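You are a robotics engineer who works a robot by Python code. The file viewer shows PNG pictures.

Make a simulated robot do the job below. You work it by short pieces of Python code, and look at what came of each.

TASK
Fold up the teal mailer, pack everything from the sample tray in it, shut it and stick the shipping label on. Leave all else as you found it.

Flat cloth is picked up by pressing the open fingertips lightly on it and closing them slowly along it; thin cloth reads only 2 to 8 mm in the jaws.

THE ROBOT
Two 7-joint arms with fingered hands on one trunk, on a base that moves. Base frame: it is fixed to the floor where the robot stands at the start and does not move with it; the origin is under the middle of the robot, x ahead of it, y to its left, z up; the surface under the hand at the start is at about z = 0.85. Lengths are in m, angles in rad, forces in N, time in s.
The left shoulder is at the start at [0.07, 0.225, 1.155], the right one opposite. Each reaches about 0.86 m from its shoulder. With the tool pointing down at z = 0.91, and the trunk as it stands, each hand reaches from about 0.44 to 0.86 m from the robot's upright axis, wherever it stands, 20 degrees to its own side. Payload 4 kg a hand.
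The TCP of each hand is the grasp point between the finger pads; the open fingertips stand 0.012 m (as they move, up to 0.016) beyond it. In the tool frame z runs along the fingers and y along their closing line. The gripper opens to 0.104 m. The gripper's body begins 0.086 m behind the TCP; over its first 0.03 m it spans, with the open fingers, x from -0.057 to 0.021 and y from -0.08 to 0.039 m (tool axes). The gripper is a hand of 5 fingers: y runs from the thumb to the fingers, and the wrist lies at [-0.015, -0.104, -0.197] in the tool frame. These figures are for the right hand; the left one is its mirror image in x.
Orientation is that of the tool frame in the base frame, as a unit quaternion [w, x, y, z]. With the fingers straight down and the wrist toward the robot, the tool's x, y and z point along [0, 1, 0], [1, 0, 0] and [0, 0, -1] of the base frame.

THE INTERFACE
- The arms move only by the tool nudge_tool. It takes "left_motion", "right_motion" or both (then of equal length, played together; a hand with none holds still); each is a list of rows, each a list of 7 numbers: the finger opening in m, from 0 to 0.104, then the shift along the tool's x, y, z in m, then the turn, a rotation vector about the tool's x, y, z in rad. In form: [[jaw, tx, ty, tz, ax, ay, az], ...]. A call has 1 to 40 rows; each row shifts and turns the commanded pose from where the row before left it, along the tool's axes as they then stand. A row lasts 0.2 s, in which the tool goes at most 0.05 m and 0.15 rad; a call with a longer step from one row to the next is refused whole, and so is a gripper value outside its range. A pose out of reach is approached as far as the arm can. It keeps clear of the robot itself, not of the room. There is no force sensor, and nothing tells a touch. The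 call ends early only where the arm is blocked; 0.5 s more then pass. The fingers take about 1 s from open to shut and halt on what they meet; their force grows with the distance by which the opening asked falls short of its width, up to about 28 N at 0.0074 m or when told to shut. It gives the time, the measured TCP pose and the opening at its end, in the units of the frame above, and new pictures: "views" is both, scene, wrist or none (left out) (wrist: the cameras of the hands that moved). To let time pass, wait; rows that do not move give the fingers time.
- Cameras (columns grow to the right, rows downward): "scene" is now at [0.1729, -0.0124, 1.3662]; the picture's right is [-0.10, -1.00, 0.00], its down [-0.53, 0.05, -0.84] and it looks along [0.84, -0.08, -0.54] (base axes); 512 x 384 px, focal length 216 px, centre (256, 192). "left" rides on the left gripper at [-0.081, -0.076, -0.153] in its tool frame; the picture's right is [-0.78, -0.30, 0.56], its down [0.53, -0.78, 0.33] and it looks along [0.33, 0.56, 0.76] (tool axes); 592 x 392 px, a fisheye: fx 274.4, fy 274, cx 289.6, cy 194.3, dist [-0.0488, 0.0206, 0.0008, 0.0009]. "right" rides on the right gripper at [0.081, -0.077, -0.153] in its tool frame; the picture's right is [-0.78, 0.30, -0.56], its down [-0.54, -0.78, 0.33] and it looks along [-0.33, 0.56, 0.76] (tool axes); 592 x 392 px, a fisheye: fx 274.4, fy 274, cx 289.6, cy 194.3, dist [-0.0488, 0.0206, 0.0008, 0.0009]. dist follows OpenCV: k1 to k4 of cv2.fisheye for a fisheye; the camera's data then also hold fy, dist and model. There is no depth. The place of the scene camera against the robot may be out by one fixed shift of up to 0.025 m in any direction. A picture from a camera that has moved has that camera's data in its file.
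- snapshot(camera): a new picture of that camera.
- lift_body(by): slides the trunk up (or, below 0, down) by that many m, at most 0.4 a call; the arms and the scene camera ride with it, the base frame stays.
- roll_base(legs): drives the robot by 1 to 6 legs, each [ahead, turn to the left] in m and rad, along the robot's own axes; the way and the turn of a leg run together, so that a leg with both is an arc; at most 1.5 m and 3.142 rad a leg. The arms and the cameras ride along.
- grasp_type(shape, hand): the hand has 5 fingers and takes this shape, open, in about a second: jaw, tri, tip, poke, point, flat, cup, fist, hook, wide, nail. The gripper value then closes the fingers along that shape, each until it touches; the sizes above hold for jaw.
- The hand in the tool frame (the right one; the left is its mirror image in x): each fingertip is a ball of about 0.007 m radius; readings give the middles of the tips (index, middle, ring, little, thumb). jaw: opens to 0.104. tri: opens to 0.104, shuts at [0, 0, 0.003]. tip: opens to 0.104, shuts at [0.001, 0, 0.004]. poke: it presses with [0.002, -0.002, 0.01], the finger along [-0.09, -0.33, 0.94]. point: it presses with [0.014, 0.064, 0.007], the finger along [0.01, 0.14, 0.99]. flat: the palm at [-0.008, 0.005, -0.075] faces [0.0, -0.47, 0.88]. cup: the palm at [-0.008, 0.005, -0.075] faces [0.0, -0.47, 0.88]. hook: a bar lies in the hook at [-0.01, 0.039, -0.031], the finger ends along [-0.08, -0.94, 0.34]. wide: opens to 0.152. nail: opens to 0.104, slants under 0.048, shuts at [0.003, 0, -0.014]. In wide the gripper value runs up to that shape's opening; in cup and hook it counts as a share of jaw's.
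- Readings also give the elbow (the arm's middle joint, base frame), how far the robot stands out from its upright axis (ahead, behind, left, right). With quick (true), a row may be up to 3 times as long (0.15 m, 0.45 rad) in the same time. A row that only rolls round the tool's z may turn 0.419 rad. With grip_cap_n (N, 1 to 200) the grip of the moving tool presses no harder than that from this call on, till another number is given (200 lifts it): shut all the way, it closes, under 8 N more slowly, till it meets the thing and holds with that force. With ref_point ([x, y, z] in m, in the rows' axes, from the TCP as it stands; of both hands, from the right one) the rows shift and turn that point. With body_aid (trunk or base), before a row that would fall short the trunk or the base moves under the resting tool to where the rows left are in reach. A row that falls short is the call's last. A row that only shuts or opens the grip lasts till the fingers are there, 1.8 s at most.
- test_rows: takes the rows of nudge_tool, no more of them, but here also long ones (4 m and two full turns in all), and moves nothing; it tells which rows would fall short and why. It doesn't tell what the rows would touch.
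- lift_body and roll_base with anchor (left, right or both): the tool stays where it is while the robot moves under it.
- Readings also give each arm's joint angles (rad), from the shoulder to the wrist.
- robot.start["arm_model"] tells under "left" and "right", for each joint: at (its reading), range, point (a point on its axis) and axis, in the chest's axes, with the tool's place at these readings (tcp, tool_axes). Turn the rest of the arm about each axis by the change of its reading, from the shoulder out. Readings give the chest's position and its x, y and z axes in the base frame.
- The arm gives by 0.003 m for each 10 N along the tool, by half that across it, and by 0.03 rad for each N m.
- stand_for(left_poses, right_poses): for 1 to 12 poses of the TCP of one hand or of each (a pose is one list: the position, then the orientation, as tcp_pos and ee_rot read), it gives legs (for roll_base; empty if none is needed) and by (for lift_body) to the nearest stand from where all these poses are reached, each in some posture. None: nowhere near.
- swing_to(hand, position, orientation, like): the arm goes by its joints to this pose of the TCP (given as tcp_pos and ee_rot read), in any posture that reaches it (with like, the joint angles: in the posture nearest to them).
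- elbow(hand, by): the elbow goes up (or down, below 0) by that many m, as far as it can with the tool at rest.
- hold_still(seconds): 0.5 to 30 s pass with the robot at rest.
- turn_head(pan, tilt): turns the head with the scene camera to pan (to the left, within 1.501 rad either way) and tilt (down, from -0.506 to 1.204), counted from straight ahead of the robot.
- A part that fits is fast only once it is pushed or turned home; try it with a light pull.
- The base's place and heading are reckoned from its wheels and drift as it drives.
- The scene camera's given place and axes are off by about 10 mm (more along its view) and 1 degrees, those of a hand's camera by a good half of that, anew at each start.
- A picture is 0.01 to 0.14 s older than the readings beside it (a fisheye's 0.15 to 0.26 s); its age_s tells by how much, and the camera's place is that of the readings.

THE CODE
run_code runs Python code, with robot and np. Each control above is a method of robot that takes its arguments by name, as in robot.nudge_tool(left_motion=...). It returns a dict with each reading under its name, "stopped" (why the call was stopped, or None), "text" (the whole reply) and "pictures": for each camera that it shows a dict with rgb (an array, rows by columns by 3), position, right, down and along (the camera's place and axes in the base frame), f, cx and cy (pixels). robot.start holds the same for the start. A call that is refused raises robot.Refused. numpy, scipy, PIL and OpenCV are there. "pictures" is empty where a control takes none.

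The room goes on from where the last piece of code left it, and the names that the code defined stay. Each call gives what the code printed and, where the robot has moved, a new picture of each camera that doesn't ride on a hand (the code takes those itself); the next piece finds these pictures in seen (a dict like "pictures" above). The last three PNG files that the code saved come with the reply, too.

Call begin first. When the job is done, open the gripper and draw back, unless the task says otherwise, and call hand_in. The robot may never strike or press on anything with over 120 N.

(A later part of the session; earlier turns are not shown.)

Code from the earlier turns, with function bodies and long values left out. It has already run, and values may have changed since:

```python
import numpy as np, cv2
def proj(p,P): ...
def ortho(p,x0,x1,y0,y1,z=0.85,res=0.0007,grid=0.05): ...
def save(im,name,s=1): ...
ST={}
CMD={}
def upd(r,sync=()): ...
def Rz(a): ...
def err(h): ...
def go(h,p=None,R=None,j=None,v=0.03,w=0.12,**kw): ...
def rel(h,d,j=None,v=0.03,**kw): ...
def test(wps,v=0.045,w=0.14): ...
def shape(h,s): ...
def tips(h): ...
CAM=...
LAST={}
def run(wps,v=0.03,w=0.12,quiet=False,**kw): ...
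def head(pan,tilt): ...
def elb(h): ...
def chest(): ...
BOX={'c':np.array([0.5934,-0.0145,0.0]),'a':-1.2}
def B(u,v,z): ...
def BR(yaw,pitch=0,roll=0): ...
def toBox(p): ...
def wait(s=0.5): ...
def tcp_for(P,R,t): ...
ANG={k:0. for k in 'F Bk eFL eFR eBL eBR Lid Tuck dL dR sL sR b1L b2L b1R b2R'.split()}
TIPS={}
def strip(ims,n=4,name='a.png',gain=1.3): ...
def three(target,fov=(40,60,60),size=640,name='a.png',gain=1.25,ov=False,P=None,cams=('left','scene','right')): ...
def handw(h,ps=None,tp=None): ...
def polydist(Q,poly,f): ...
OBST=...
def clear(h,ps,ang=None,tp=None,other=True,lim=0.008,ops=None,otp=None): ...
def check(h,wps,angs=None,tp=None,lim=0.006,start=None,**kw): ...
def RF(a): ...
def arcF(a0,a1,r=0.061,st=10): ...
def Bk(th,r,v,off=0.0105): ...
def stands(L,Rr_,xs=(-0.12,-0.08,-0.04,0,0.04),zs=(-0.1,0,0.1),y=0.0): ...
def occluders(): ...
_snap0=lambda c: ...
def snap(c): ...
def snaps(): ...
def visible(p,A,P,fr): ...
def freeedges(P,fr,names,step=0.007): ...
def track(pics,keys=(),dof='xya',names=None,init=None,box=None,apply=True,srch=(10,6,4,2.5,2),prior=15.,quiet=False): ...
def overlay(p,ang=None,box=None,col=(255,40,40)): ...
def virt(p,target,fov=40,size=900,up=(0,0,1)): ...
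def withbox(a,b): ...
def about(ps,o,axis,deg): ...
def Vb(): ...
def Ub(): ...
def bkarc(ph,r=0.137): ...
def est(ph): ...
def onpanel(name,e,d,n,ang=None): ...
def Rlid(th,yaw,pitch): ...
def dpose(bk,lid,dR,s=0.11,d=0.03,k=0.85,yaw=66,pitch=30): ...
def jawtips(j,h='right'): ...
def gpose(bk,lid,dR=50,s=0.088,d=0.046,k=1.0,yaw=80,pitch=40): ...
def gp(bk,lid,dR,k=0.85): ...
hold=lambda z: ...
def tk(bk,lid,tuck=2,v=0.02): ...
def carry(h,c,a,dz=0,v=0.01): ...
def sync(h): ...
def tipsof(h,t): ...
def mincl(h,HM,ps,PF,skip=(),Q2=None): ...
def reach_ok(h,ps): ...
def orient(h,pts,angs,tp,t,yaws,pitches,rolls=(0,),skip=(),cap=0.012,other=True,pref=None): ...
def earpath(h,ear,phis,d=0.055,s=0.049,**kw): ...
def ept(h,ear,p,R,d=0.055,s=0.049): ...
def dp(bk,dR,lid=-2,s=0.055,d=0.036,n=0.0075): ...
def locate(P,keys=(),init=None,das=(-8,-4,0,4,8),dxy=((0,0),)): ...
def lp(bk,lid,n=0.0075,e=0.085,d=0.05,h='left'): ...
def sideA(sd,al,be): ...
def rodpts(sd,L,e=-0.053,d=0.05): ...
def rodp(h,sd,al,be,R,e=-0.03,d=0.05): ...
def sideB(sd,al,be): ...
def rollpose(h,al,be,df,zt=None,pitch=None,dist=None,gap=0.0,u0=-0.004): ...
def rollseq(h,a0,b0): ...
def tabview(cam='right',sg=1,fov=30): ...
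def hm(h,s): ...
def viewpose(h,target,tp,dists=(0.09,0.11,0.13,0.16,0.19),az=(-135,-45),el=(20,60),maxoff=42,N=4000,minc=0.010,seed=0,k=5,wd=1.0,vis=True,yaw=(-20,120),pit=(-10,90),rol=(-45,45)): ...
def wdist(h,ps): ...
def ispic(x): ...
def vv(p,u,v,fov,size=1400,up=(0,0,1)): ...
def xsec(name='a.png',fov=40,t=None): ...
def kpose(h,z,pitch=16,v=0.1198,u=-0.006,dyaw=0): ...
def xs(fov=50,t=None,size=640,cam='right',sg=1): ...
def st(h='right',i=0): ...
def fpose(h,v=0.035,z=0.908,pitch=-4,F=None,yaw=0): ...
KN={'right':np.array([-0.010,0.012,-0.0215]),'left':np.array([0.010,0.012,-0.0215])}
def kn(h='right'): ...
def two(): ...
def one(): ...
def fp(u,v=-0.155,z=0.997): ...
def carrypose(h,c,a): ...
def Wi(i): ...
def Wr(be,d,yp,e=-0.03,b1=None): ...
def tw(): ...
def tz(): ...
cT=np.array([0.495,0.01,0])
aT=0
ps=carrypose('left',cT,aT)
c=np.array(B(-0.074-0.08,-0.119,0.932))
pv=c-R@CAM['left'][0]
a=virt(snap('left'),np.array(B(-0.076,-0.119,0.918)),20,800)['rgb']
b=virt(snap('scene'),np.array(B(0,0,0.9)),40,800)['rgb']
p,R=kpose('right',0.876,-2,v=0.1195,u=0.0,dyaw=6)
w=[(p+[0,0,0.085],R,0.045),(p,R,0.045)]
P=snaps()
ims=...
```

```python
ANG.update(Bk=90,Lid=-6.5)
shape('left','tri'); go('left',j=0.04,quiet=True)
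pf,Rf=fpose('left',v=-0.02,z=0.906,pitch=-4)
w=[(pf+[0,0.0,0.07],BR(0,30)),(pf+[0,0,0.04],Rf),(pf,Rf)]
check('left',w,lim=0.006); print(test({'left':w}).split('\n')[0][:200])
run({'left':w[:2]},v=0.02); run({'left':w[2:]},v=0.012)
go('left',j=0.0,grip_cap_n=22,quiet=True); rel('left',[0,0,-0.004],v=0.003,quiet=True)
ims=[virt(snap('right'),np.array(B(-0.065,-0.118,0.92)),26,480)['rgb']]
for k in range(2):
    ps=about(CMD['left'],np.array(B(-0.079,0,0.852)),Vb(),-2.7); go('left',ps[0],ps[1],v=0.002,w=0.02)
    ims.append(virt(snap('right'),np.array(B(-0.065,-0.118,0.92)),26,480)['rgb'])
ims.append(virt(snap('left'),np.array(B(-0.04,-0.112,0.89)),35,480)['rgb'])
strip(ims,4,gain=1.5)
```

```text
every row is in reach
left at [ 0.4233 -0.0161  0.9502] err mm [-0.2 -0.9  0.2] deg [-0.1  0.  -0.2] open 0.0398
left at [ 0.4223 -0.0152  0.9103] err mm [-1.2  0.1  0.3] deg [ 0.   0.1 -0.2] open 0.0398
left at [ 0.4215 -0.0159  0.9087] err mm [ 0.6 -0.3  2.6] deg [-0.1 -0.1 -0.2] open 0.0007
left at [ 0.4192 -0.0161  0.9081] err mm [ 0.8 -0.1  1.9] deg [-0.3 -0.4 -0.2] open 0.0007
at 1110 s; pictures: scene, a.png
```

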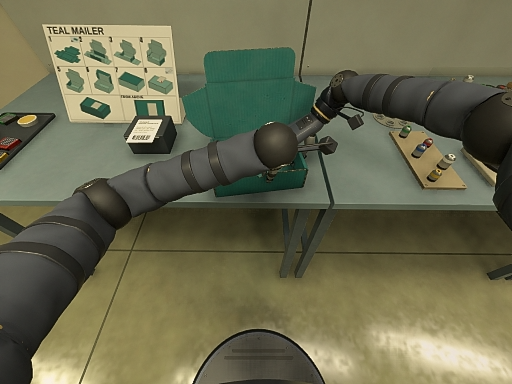

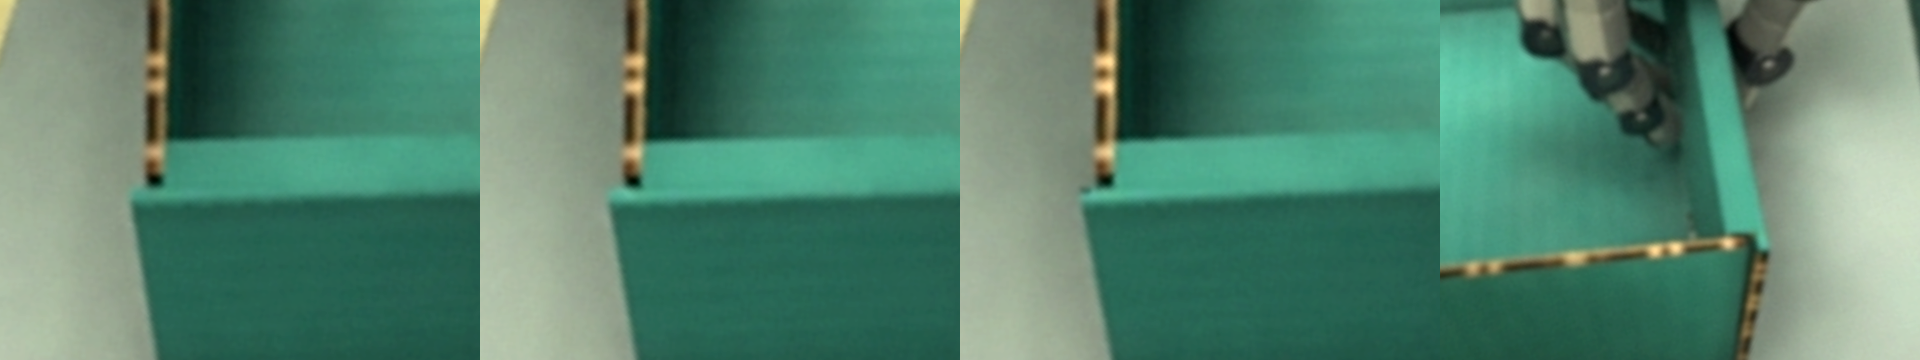

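```python
go('right',j=0.018,quiet=True); wait(0.5); rel('left',[0,0,-0.003],v=0.002,quiet=True)
ims=[virt(snap('right'),np.array(B(-0.065,-0.118,0.92)),26,480)['rgb']]
for k in range(2):
    ps=about(CMD['left'],np.array(B(-0.079,0,0.852)),Vb(),-2.2); go('left',ps[0],ps[1],v=0.002,w=0.02)
    ims.append(virt(snap('right'),np.array(B(-0.065,-0.118,0.92)),26,480)['rgb'])
ims.append(virt(snap('left'),np.array(B(-0.04,-0.112,0.89)),35,480)['rgb'])
strip(ims,4,gain=1.5)
```

```text
left at [ 0.4176 -0.017   0.908 ] err mm [ 1.2 -0.8  4.9] deg [-0.4 -0.2 -0.3] open 0.0007
left at [ 0.4143 -0.0172  0.9085] err mm [-0.2 -0.8  5.6] deg [-0.3 -0.3 -0.3] open 0.0007
at 1115 s; pictures: scene, a.png
```

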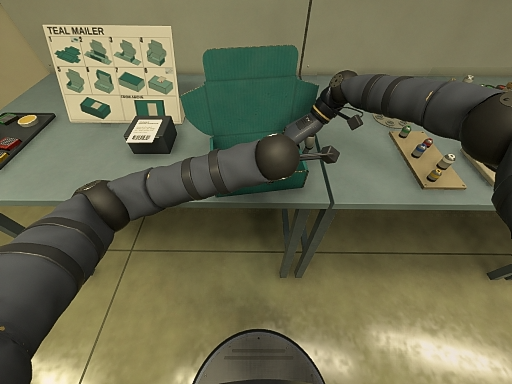

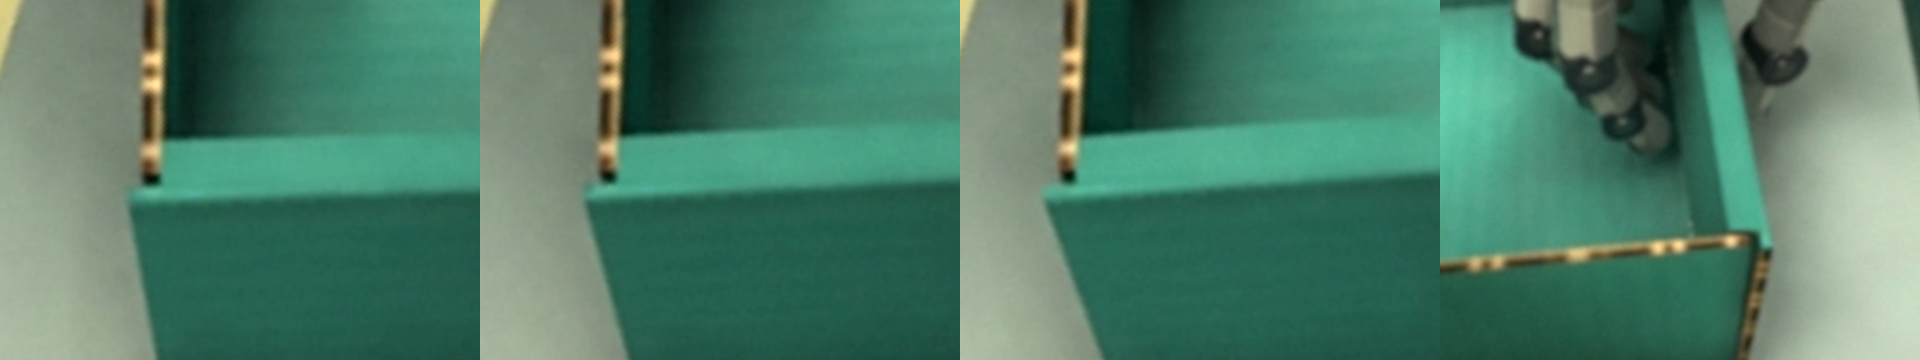

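```python
ps=about(CMD['left'],np.array(B(-0.079,0,0.852)),Vb(),7.5); go('left',ps[0]+[0,0,0.003],ps[1],v=0.002,w=0.025)
rel('left',[0,0,0.004],v=0.002,quiet=True); go('left',j=0.035,quiet=True)
rel('left',[0,0,0.05],v=0.015,quiet=True); shape('left','fist')
P=snaps(); track(P,['F','Bk','Lid'])
p,R=kpose('right',0.876,-2,v=0.1195,u=0.0,dyaw=6); go('right',p,R,v=0.003)
go('right',j=0.008,quiet=True); wait(0.8); print(np.round([toBox(t)[1] for t in tips('right')],4))
P=snaps(); track(P,['F','Bk','Lid'])
v2=virt(P['right'],np.array(B(-0.06,-0.119,0.922)),30,640); v1=virt(P['left'],np.array(B(-0.06,-0.119,0.922)),24,640); ims=[]
for v in (v1,v2):
    im=cv2.convertScaleAbs(v['rgb'],alpha=1.5)
    for uu in (-0.076,-0.055,-0.035):
        for vv_,zz in ((-0.123,0.923),(-0.116,0.9242)):
            q=proj(v,np.array(B(uu,vv_,zz))); cv2.drawMarker(im,(int(q[0]),int(q[1])),(255,0,0),cv2.MARKER_CROSS,12,1)
    ims.append(im)
strip(ims,2,gain=1)
```

```text
left at [ 0.4208 -0.0165  0.9096] err mm [-0.4 -1.   3.5] deg [-0.2 -0.5 -0.3] open 0.0007
track c [0.4932 0.0141 0.    ] a 8.2 d {'x': -1.7, 'y': -0.2, 'a': 2.2} {'F': 93.5, 'Bk': 91.4, 'Lid': -6.6} n 744 med 0.46
right at [ 0.5106 -0.1012  0.8787] err mm [ 0.4  2.9 -0.3] deg [ 0.1  0.1 -0.3] open 0.0161
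[-0.1064 -0.1049 -0.1051 -0.104  -0.1276]
track c [0.4944 0.0137 0.    ] a 8.0 d {'x': 1.2, 'y': -0.4, 'a': -0.6} {'F': 92.3, 'Bk': 91.2, 'Lid': -6.0} n 736 med 0.51
at 1124 s; pictures: scene, a.png
```

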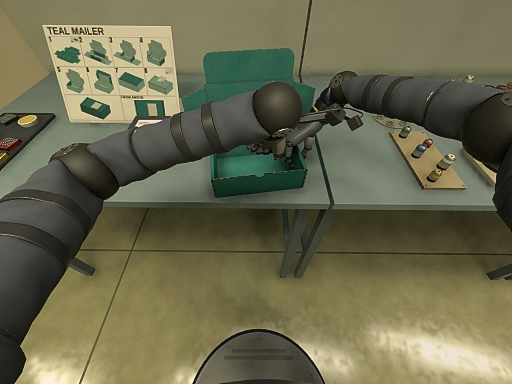

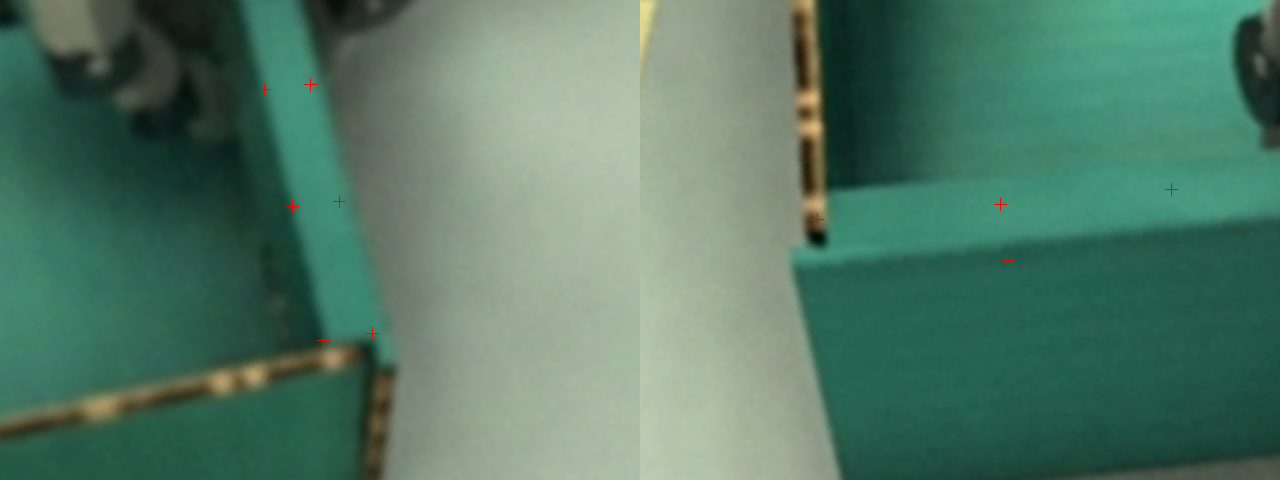

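```python
R=BR(-5,17); pk=tcp_for(np.array(B(-0.055,-0.1178,0.94)),R,KN['left'])
w=[(pk+[-0.02,0.01,0.025],R),(pk,R)]
check('left',w,lim=0.005); print(test({'left':w+[(pk-[0,0,0.03],R)]}).split('\n')[0][:200])
run({'left':w[:1]},v=0.02); run({'left':w[1:]},v=0.008); kn('left')
def one(): return virt(snap('right'),np.array(B(-0.028,-0.118,0.925)),14,480)['rgb']
ims=[one()]
rel('left',[0,0,-0.008],v=0.003,quiet=True); kn('left')
for k in range(9):
    rel('left',[0,0,-0.003],v=0.002,quiet=True); kn('left'); ims.append(one())
    e=err('left')[0]
    if e[2]>0.0105 or np.abs(e[:2]).max()>0.005: break
strip([ims[0]]+ims[-3:],4,gain=1.7)
```

```text
wp 1 {'sR:mid1': 4, 'bR:mid1': 2, 'bR:mid2': 3, 'iR:mid1': 3, 'iR:mid2': 4}
every row is in reach
left at [ 0.4299 -0.1115  0.9414] err mm [-1.7 -0.7  0.5] deg [-0.1 -0.1 -0. ] open 0.0
left at [ 0.4505 -0.1207  0.916 ] err mm [-1.2  0.1  0.1] deg [-0.1  0.1 -0. ] open 0.0
cmd z 0.9159 kn [-0.0561 -0.1175  0.94  ] err [-1.2  0.1  0.1] [-0.1  0.1 -0. ] mid [ 0.0095 -0.0069 -0.0571] | [-0.1058 -0.1045 -0.1052 -0.1033 -0.1281]
cmd z 0.9079 kn [-0.0555 -0.1192  0.931 ] err [-0.3 -1.6 -0.9] [-0.3  0.  -0. ] mid [ 0.0095 -0.0069 -0.0571] | [-0.1058 -0.1045 -0.1052 -0.1033 -0.1281]
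cmd z 0.9049 kn [-0.0558 -0.1177  0.9301] err [-0.9 -0.1  1.2] [-0.3  0.  -0. ] mid [ 0.0095 -0.0069 -0.0571] | [-0.1058 -0.1045 -0.1052 -0.1033 -0.1281]
cmd z 0.9019 kn [-0.056 -0.119  0.927] err [-0.9 -1.4  1.1] [-0.3  0.  -0. ] mid [ 0.0095 -0.0069 -0.0571] | [-0.1058 -0.1045 -0.1052 -0.1033 -0.1281]
cmd z 0.8989 kn [-0.0552 -0.1182  0.9237] err [-0.2 -0.5  0.8] [-0.3  0.  -0. ] mid [ 0.0095 -0.0069 -0.0571] | [-0.1058 -0.1045 -0.1052 -0.1033 -0.1281]
cmd z 0.8959 kn [-0.0553 -0.1189  0.9232] err [-0.1 -1.2  3.2] [-0.1 -0.1  0.1] mid [ 0.0095 -0.0069 -0.0571] | [-0.1059 -0.1046 -0.1053 -0.1034 -0.1282]
cmd z 0.8929 kn [-0.054  -0.1175  0.9219] err [1.1 0.4 4.9] [-0.1 -0.4 -0.1] mid [ 0.0088 -0.0072 -0.0585] | [-0.1057 -0.1044 -0.1051 -0.1032 -0.128 ]
cmd z 0.8899 kn [-0.0539 -0.1176  0.9218] err [1.3 0.3 7.8] [-0.1 -0.5 -0. ] mid [ 0.0088 -0.0072 -0.0585] | [-0.1056 -0.1043 -0.105  -0.1031 -0.1283]
cmd z 0.8869 kn [-0.054  -0.1176  0.9217] err [ 1.3  0.3 10.7] [-0.1 -0.9  0.1] mid [ 0.0102 -0.007  -0.0585] | [-0.1069 -0.1056 -0.1069 -0.1044 -0.1296]
at 1133 s; pictures: scene, a.png
```

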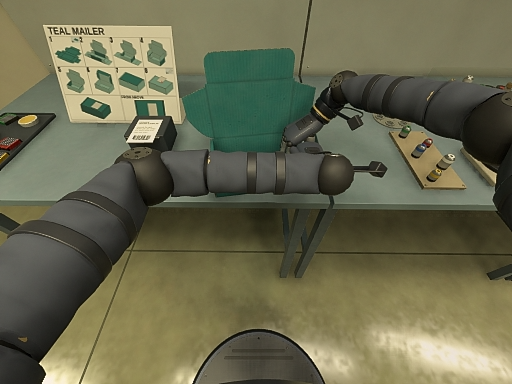

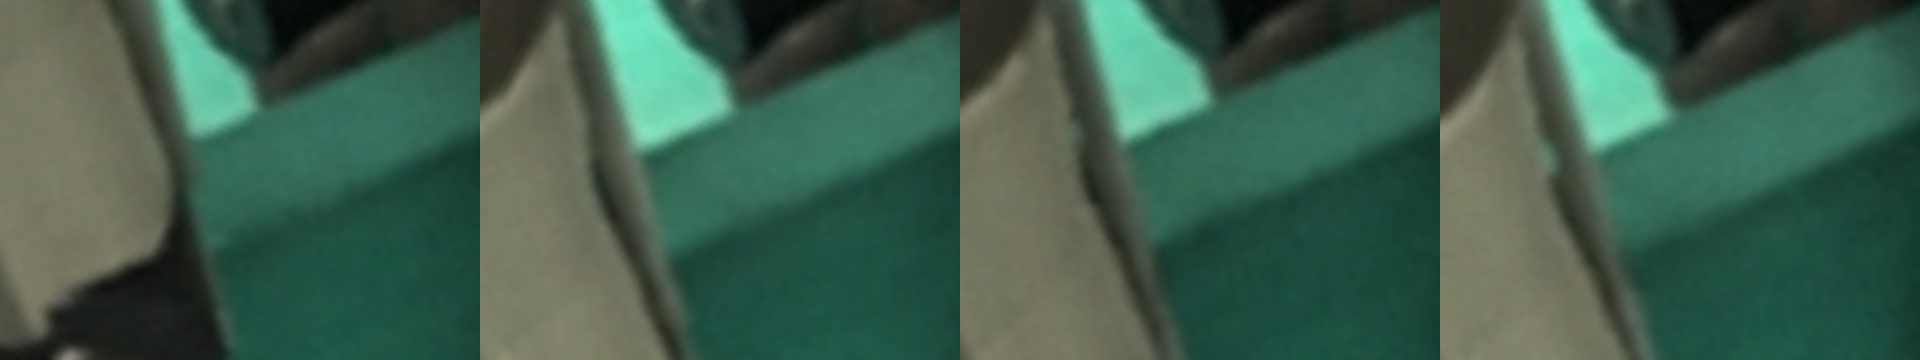

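```python
rel('left',[0,0,-0.002],v=0.002,quiet=True)
go('right',j=0.003,quiet=True); wait(0.5); kn('left')
run({'right':[(None,None,0.003+0.004*k) for k in range(1,10)]},quiet=True); kn('left')
rel('left',[0,0,0.016],v=0.0015,quiet=True); rel('left',[0,0,0.025],v=0.008,quiet=True)
rel('right',[0,0,0.09],v=0.015,quiet=True); go('right',np.array([0.42,-0.28,1.03]),BR(70,20),v=0.025)
P=snaps(); track(P,['F','Bk','Lid'])
R=BR(-8,68,15); c=np.array(B(-0.074-0.08,-0.119,0.932)); pv=c-R@CAM['left'][0]
w=[(pv+[-0.05,-0.02,0.04],R),(pv,R)]
check('left',w,lim=0.006); print(test({'left':w}).split('\n')[0][:200])
run({'left':w[:1]},v=0.025); run({'left':w[1:]},v=0.012)
a=virt(snap('left'),np.array(B(-0.076,-0.119,0.918)),20,800)['rgb']
b=virt(snap('right'),np.array(B(0,0,0.9)),50,800)['rgb']
strip([a,b],2,gain=1.5)
```

```text
cmd z 0.8849 kn [-0.0543 -0.1179  0.9215] err [ 1.2 -0.  12.5] [-0.1 -1.   0.1] mid [ 0.0103 -0.0075 -0.0583] | [-0.1096 -0.1072 -0.1073 -0.1046 -0.1279]
cmd z 0.8849 kn [-0.0543 -0.118   0.9216] err [ 1.1 -0.1 12.6] [-0.1 -0.9 -0. ] mid [ 0.0081 -0.0065 -0.0581] | [-0.0898 -0.0879 -0.0853 -0.0805 -0.1417]
right at [ 0.4205 -0.2786  1.0288] err mm [ 0.5  1.4 -1.2] deg [-0.1 -0.4 -0.2] open 0.0386
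track c [0.4989 0.0174 0.    ] a 7.5 d {'x': 4.4, 'y': 3.6, 'a': -1.7} {'F': 86.6, 'Bk': 96.9, 'Lid': -13.2} n 512 med 0.46
every row is in reach
left at [ 0.4581 -0.0235  0.9979] err mm [-0.7  0.7  2.9] deg [-0.4 -0.1 -0. ] open 0.0963
left at [ 0.5094 -0.0039  0.956 ] err mm [0.6 0.2 1. ] deg [-0.3  0.  -0.1] open 0.0963
at 1152 s; pictures: scene, a.png
```

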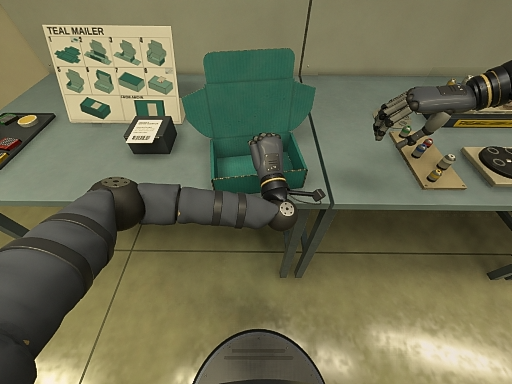

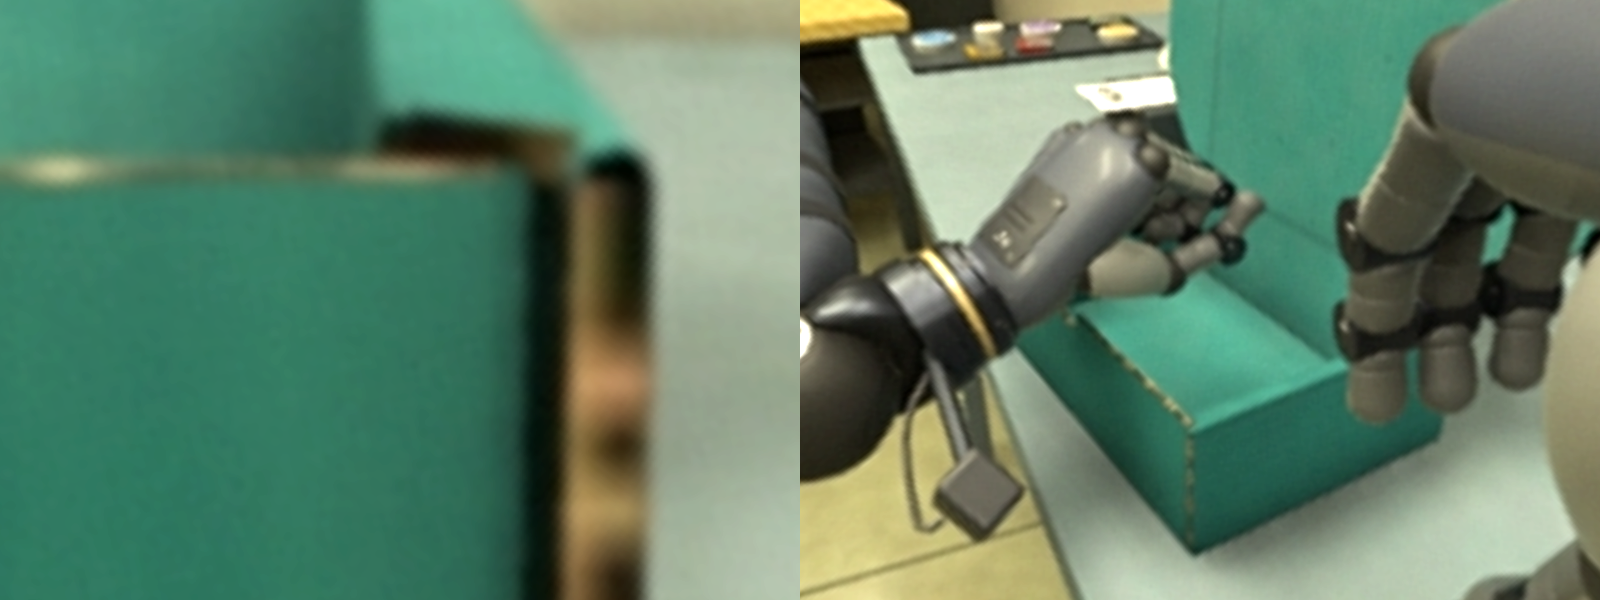

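```python
BOX.update(c=np.array([0.4944,0.0137,0]),a=8.0); ANG.update(F=92.4,Bk=90.5,Lid=-6.5)
rel('left',[-0.05,0.02,0.07],v=0.02,quiet=True)
P=snaps(); track(P,['Bk','Lid'])
tgt=np.array(B(0.0,-0.113,0.856))
VP=viewpose('left',tgt,TIPS['fist']*[-1,1,1],N=14000,dists=(0.13,0.15,0.17,0.19,0.21),az=(70,130),el=(25,50),maxoff=45,minc=0.008)
```

```text
track c [0.4931 0.0143 0.    ] a 8.4 d {'x': -1.3, 'y': 0.6, 'a': 1.5} {'Bk': 91.7, 'Lid': -7.6} n 1045 med 0.49
{'off': 9688, 'Bk': 231, 'base': 247, 'reach': 2181, 'Lid': 707, 'iR': 96, 'table': 136, 'bL': 129, 'F': 170, 'sR': 30, 'iL': 165, 'eBR': 20, 'bR': 56, 'eFL': 24, 'sL': 38, 'vis': 4, 'eFR': 14, 'legs': 6, 'dR': 12, 'eBL': 7, 'dL': 1}
[  0.17 119.    38.25  41.99] [-101.   51.   21.] 0.009 dR:lit1 [ 0.5527 -0.1336  0.9485]
[  0.21 127.02  31.39   3.42] [-77.  21.   5.] 0.015 base:th2 [ 0.5139 -0.0516  0.8561]
[  0.21 122.46  33.32   7.06] [-101.   -5.   30.] 0.018 iR:palm [ 0.538  -0.0406  0.8738]
[  0.19 119.24  47.55  35.79] [-110.   25.   30.] 0.015 bR:th2 [ 0.5522 -0.1319  0.9444]
[  0.19 115.78  47.13  36.92] [-111.   25.   33.] 0.013 dR:lit1 [ 0.5608 -0.1264  0.9508]
at 1153 s; pictures: scene
```

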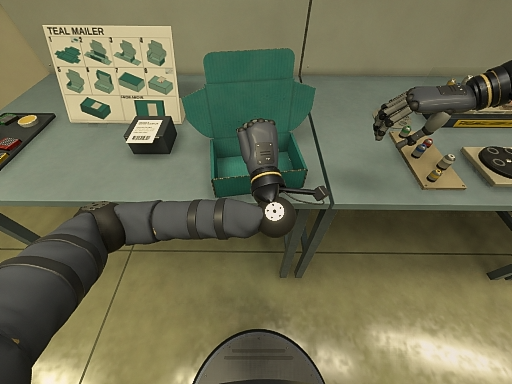

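```python
R=BR(-88,32,8); c=np.array(B(-0.075,0.055,0.975)); pv=c-R@CAM['left'][0]; print(toBox(pv))
w=[(pv+[-0.02,0.03,0.06],BR(-60,40,10)),(pv,R)]
check('left',w,lim=0.008); print(test({'left':w}).split('\n')[0][:200])
```

```text
[ 0.0313 -0.0801  0.8963]
 wp 1 {'Bk:lit1': 8, 'Lid:lit1': 5, 'Lid:lit2': 6, 'Lid:palm': 4}
every row is in reach
at 1153 s; pictures: scene
```

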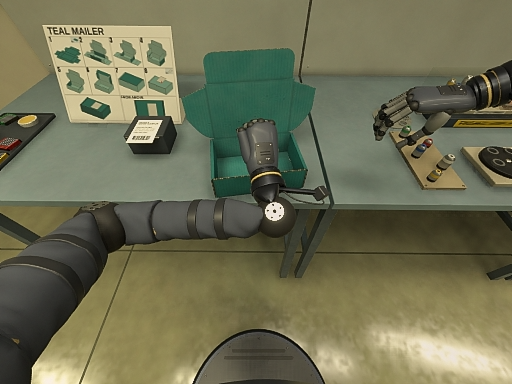

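```python
pv=pv-Ub()*0.012+[0,0,0.012]
w=[(pv+[-0.02,0.03,0.06],BR(-60,40,10)),(pv,R)]
check('left',w,lim=0.008); run({'left':w},v=0.02,w=0.1)
p=snap('left')
strip([virt(p,np.array(B(-0.042,-0.115,0.858)),16,640)['rgb'],virt(p,np.array(B(0.042,-0.115,0.858)),16,640)['rgb'],virt(p,np.array(B(0,-0.115,0.87)),55,640)['rgb']],3,gain=1.7)
```

```text
left at [ 0.5233 -0.0631  0.9093] err mm [-0.7 -0.9  1. ] deg [-0.4  0.  -0.2] open 0.0963
at 1157 s; pictures: scene, a.png
```

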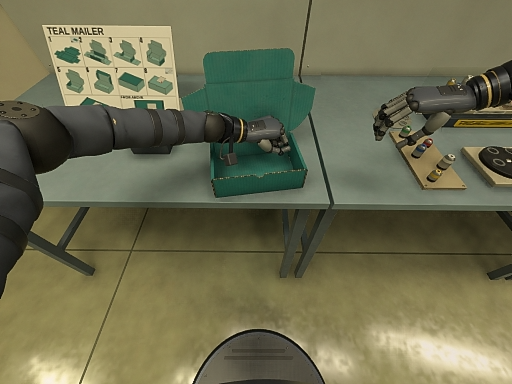

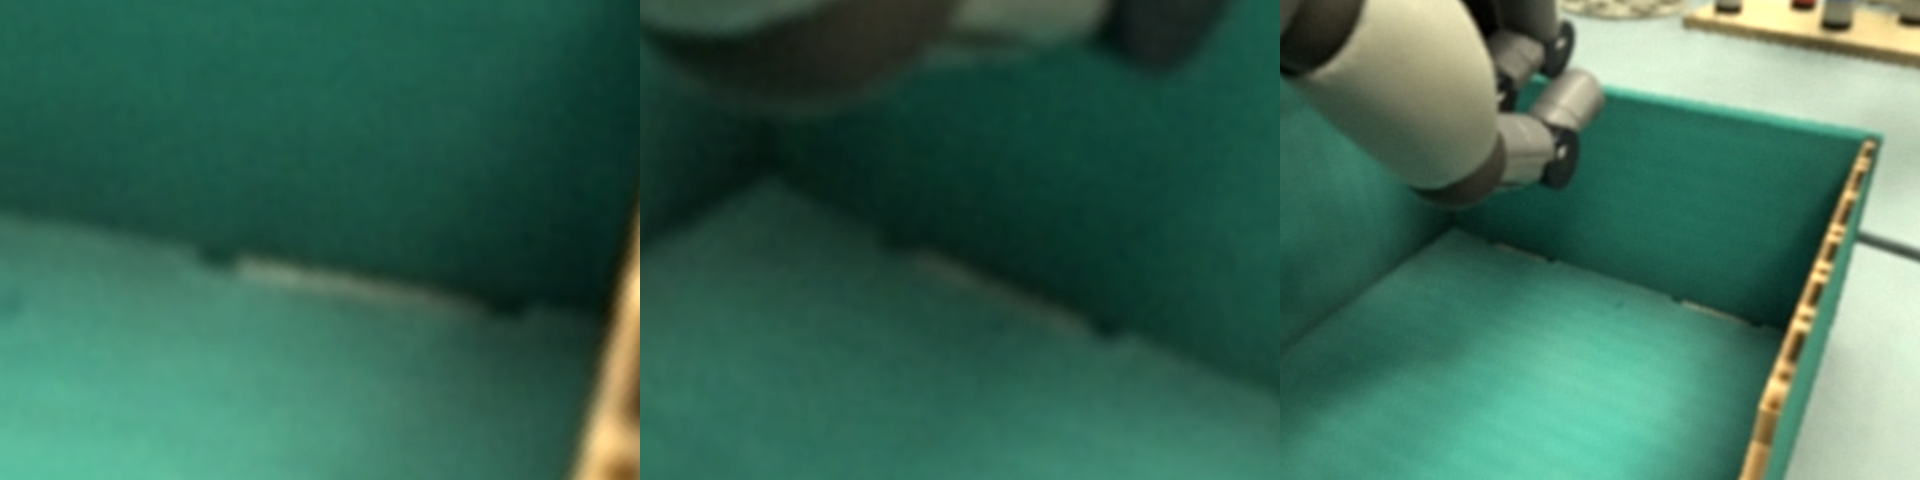

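```python
rel('left',[0,0.0,0.10],v=0.02,quiet=True)
w=[(np.array([0.40,0.18,1.05]),BR(-45,25))]; check('left',w); run({'left':w},v=0.03)
shape('left','jaw')
print(wait(0.5)['text'] if wait(0.5) else LAST['r']['text'])
S=head(0.85,0.55)
im=ortho(S,0.30,1.0,0.25,1.15,0.86,0.0008)
save(im,'a.png')
```

```text
left at [0.4009 0.1788 1.0493] err mm [ 0.9 -1.2 -0.7] deg [-0.  -0.1 -0.3] open 0.0963
t: 1162.9
left_tcp_pos: [0.4594, -0.0495, 1.0518]
left_ee_rot: [0.201, 0.904, 0.368, 0.082]
left_opening: 0.098
left_shape: jaw
left_fingertips: [[-0.0065, 0.0577, 0.0037], [0.011, 0.0587, 0.004], [0.0272, 0.0589, 0.0002], [0.0436, 0.0567, -0.0187], [-0.0005, -0.06, 0.0002]]
left_joint angles: [2.505, 1.096, -2.562, 2.222, 0.949, -0.281, 0.958]
left_elbow: [0.1807, 0.3338, 1.2739]
right_tcp_pos: [0.4086, -0.5032, 1.0307]
right_ee_rot: [0.034, 0.179, 0.969, 0.169]
right_opening: 0.0386
right_shape: jaw
right_fingertips: [[0.0053, 0.0259, 0.0043], [-0.0105, 0.0261, 0.0044], [-0.0285, 0.0266, 0.0011], [-0.0419, 0.0295, -0.0119], [-0.0006, -0.027, 0.0031]]
right_joint angles: [1.909, 1.168, -1.962, 1.508, -0.483, 1.094, 1.813]
right_elbow: [0.0534, -0.6905, 1.1981]
trunk travel left (down, up): [-0.651, 0.289]
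robot x, y, heading: [-0.0736, -0.1445, -0.151]
stands out: [0.594, 0.27, 0.593, 0.588]
chest position: [-0.0749, -0.1449, 1.1578]
chest axes: [[0.9884, -0.1516, -0.0001], [0.1516, 0.9884, 0.0], [0.0001, -0.0001, 1.0]]
head pan, tilt: [-0.002, 0.901]
at 1164 s; pictures: scene, a.png
```

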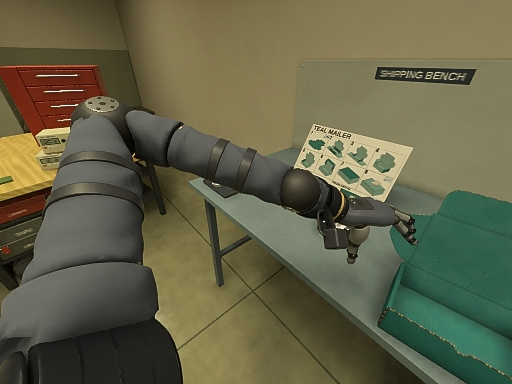

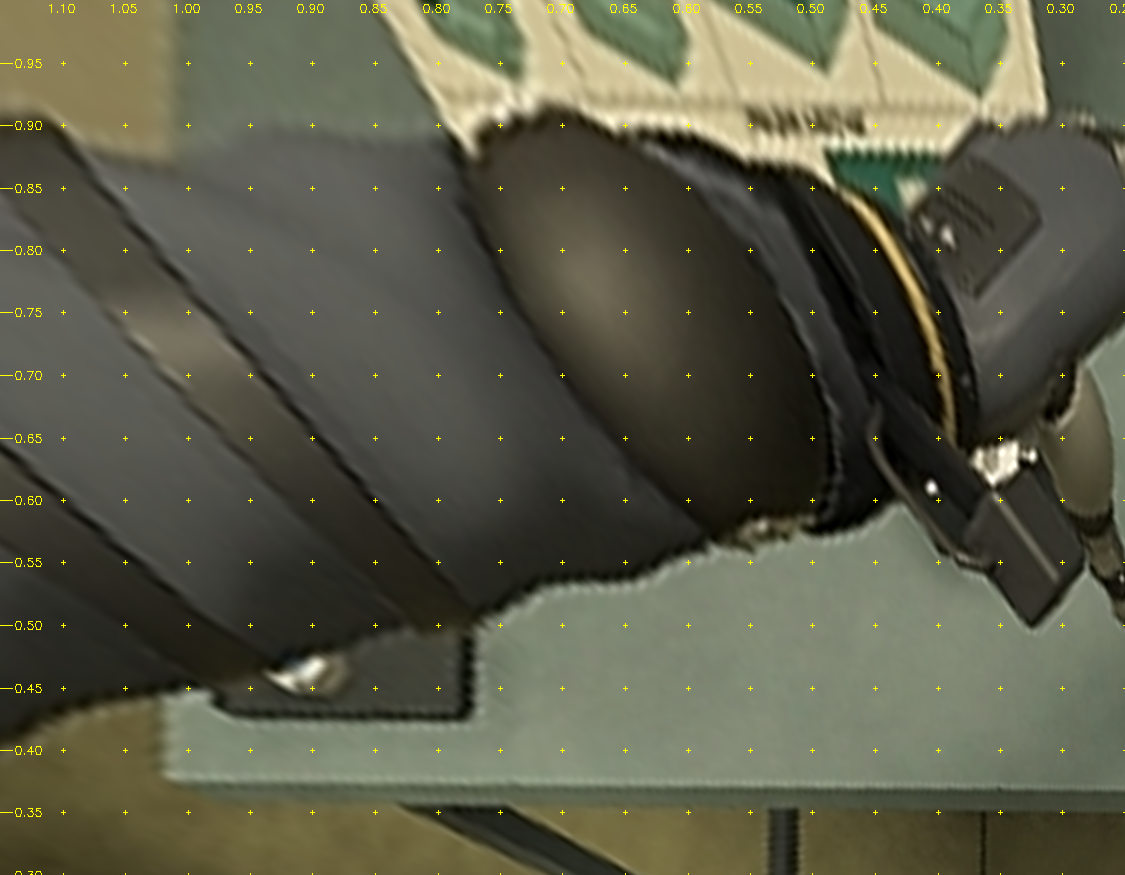

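```python
w={'right':[(np.array([0.28,-0.30,1.02]),BR(60,10))],'left':[(np.array([0.36,0.22,1.02]),BR(-45,15))]}
print(test(w).split('\n')[0][:200],[wdist(h,w[h][0])[0] for h in w])
run(w,v=0.025)
a=head(1.5,0.6)['rgb']; b=head(-1.5,0.6)['rgb']
print(ST['stands out'],elb('left'),elb('right'))
strip([a,b],2,gain=1.2)
```

```text
every row is in reach [0.358, 0.306]
right at [ 0.2804 -0.2969  1.0191] err mm [ 0.4  3.1 -0.9] deg [ 0.2 -0.3 -0. ] open 0.0386
left at [0.3616 0.22   1.0223] err mm [1.6 0.  2.3] deg [-0.3  0.  -0.1] open 0.0981
[0.552, 0.27, 0.614, 0.621] [0.0321 0.5419 1.2333] [-0.0373 -0.5534  1.1502]
at 1171 s; pictures: scene, a.png
```

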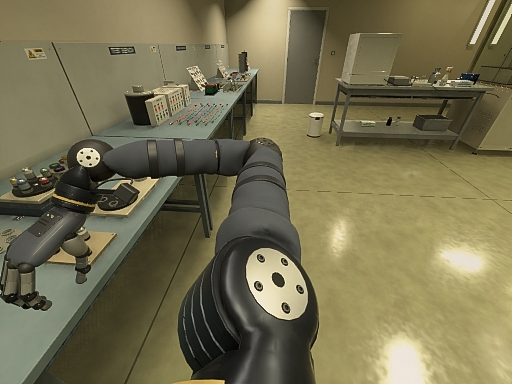

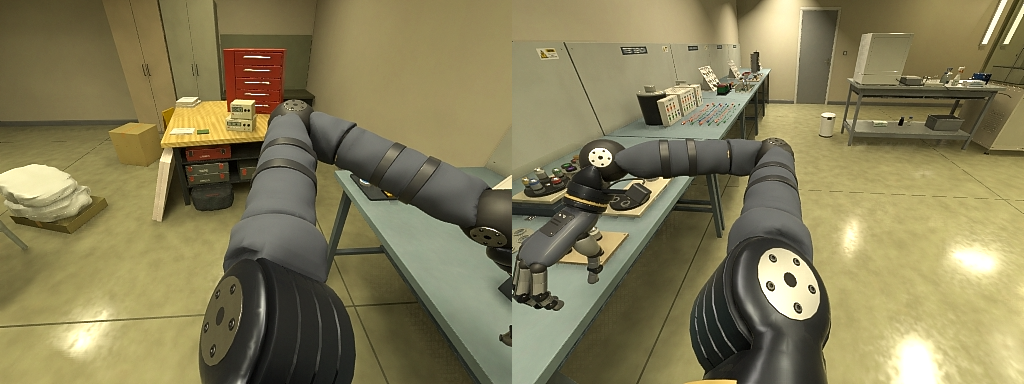

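```python
def drive(legs,**kw):
    r=upd(robot.roll_base(legs=[[float(a),float(b)] for a,b in legs],**kw),('left','right')); cp,cR=chest()
    print('stopped',r['stopped'],'chest',np.round(cp,4),'hd %.1f'%np.degrees(np.arctan2(cR[1,0],cR[0,0]))); return r
head(0,0.8)
drive([[0,-np.pi/2],[-0.455,0]])
drive([[0,np.radians(75)]])
S=head(0.5,0.7)
```

```text
stopped None chest [-0.126   0.4583  1.1569] hd -88.7
stopped None chest [-0.1259  0.458   1.1568] hd -15.2
at 1185 s; pictures: scene
```

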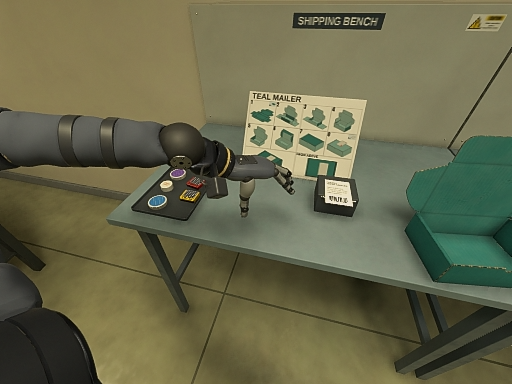

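```python
drive([[0.18,0]])
S=head(-0.45,0.75); P={'scene':snap('scene'),'right':snap('right')}
old=dict(BOX)
locate(P,['Lid'],das=(-4,-2,0,2,4),dxy=[(x,y) for x in(-0.012,0,0.012) for y in(-0.012,0,0.012)])
print(old)
strip([overlay(virt(P['scene'],np.array(B(0,0,0.95)),50,640)),overlay(virt(P['right'],np.array(B(0,0,0.92)),80,640))],2)
```

```text
stopped None chest [0.0518 0.4106 1.1567] hd -15.0
track c [0.4886 0.0191 0.    ] a 9.1 d {'x': -1.8, 'y': -0.9, 'a': 0.8} {'Lid': -9.0} n 683 med 0.60
{'c': array([0.4931, 0.0143, 0.    ]), 'a': np.float64(8.436448043065765)}
at 1188 s; pictures: scene, a.png
```

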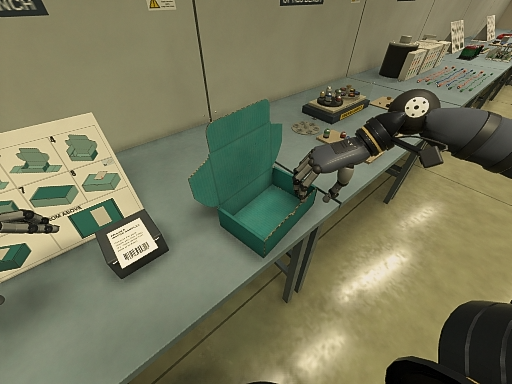

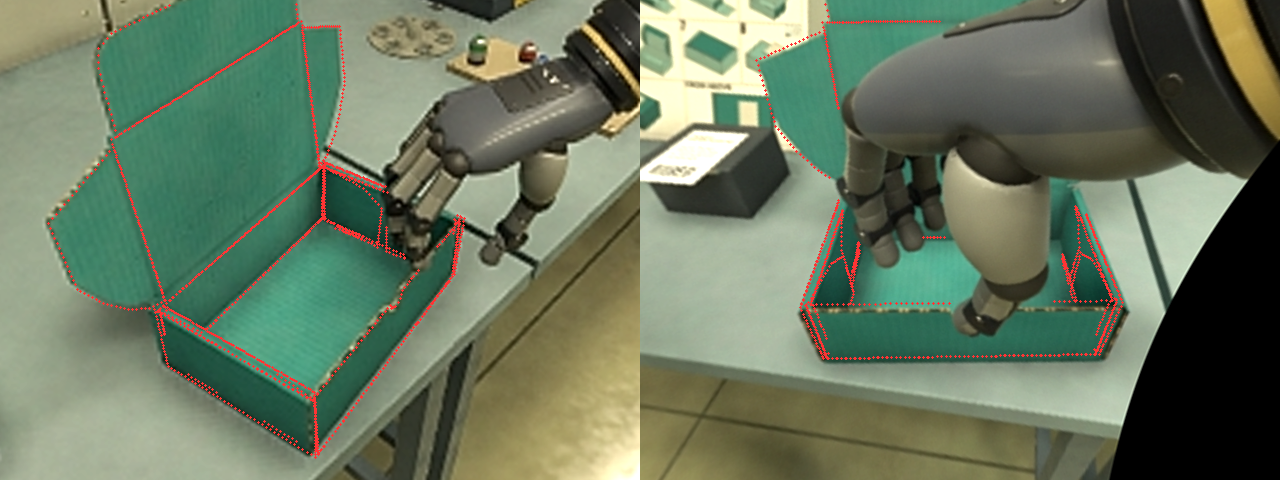

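```python
def RW(yaw,pitch=0,roll=0): return Rz(-BOX['a'])@BR(yaw,pitch,roll)
OBST['table']=([0.38,-2,0.815],[1.15,1.02,0.85])
head(0.85,0.7)
VW=[(np.array([0.50,0.72,1.03]),RW(10,10)),(np.array([0.56,0.93,0.99]),RW(15,5)),(np.array([0.72,0.96,0.98]),RW(15,10))]
print([wdist('left',x)[0] for x in VW]); check('left',VW); print(test({'left':VW}).split('\n')[0][:200])
TV=[]
for x in VW:
    run({'left':[x]},v=0.03); TV.append(snap('left'))
    if len(TV)==1: TS=snap('scene')
strip([ortho(p,0.40,0.86,0.74,1.02,0.865,0.0006) for p in TV+[TS]],4,gain=1.2)
```

```text
[0.216, 0.401, 0.523]
left hand would fall short: row 1 (row 1: joint 4 at its end (1 is at the shoulder); short by 0.107 m and 0.489 rad; another posture of the arm reaches the last pose; with body_aid the robot looks for
NOTE ['left hand out of reach, approached as far as the arm can: row 6 (row 6: joint 4 at its end (1 is at the shoulder); short by 0.012 m and 0.052 rad)']
STOPPED None
left err [ 0.0325 -0.0993 -0.0047] [ -1.0102  -2.2511 -27.8209]
left at [0.5325 0.6207 1.0253] err mm [0. 0. 0.] deg [0. 0. 0.] open 0.0981
Traceback (most recent call last):
  File "code200", line 8, in <module>
    run({'left':[x]},v=0.03); TV.append(snap('left'))
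    ~~~^^^^^^^^^^^^^^^^^^^^^
RuntimeError: stopped
at 1192 s; pictures: scene
```

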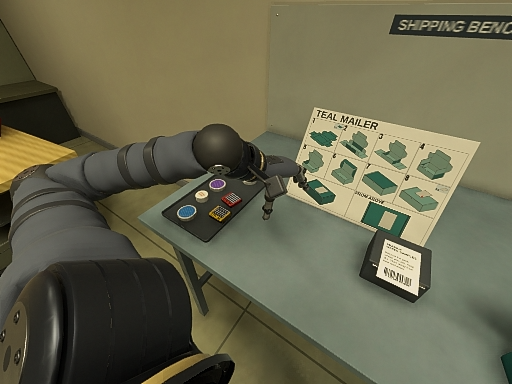

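```python
def ok(wps):
    t=test(wps).split('\n')
    bad=[l for l in t if 'fall short' in l]
    if bad: raise RuntimeError(bad[0][:260])
def srun(wps,**kw): ok(wps); return run(wps,**kw)
VW=[(np.array([0.61,0.80,1.02]),RW(0,5)),(np.array([0.56,0.94,0.99]),RW(15,5)),(np.array([0.72,0.97,0.98]),RW(15,10))]
print([wdist('left',x)[0] for x in VW]); check('left',VW,lim=0.02); ok({'left':VW})
TV=[]
for x in VW:
    run({'left':[x]},v=0.03); TV.append(snap('left'))
strip([ortho(p,0.40,0.86,0.74,1.02,0.865,0.0006) for p in TV],3,gain=1.2)
```

```text
[0.375, 0.409, 0.529]
left at [0.6101 0.7987 1.0212] err mm [ 0.1 -1.3  1.2] deg [-0.1 -0.  -0.5] open 0.0981
left at [0.5609 0.9393 0.9899] err mm [ 0.9 -0.7 -0.1] deg [-0.2  0.2 -0.4] open 0.0981
left at [0.7209 0.9682 0.9798] err mm [ 0.9 -1.8 -0.2] deg [ 0.2  0.5 -0.2] open 0.0981
at 1198 s; pictures: scene, a.png
```

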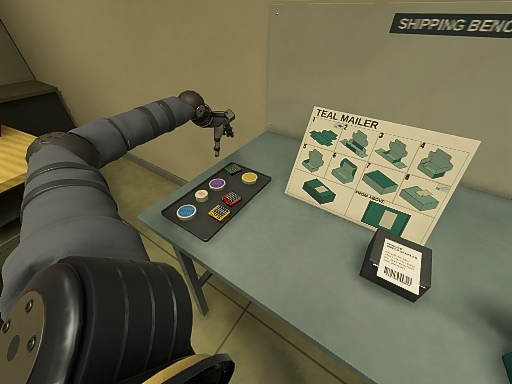

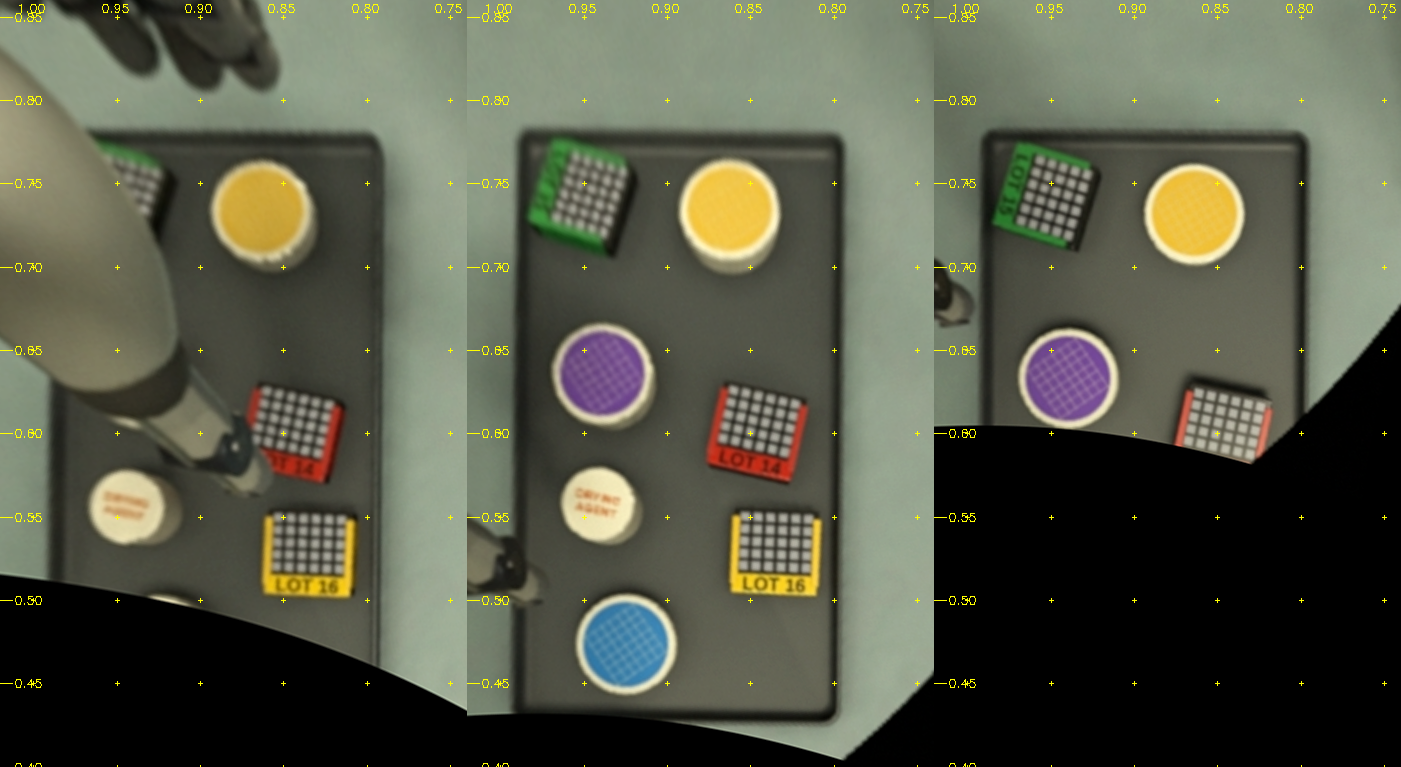

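```python
R=RW(5,62); c=np.array([0.40,0.86,0.965]); pv=c-R@CAM['left'][0]; print(pv,wdist('left',(pv,R)))
w=[(np.array([0.62,0.95,1.02]),RW(10,30)),(pv,R)]; check('left',w,lim=0.03); srun({'left':w},v=0.03)
TV.append(snap('left')); p=TV[-1]
v=virt(p,np.array([0.56,0.89,0.86]),62,1500); save(cv2.convertScaleAbs(v['rgb'],alpha=1.25),'a.png'); VV=v
```

```text
[0.5631 0.9556 0.9603] (0.425, array([ 0.162,  0.341, -0.195]))
left at [0.5639 0.9539 0.9598] err mm [ 0.8 -1.7 -0.5] deg [-0.1  0.1 -0.2] open 0.0981
at 1200 s; pictures: scene, a.png
```

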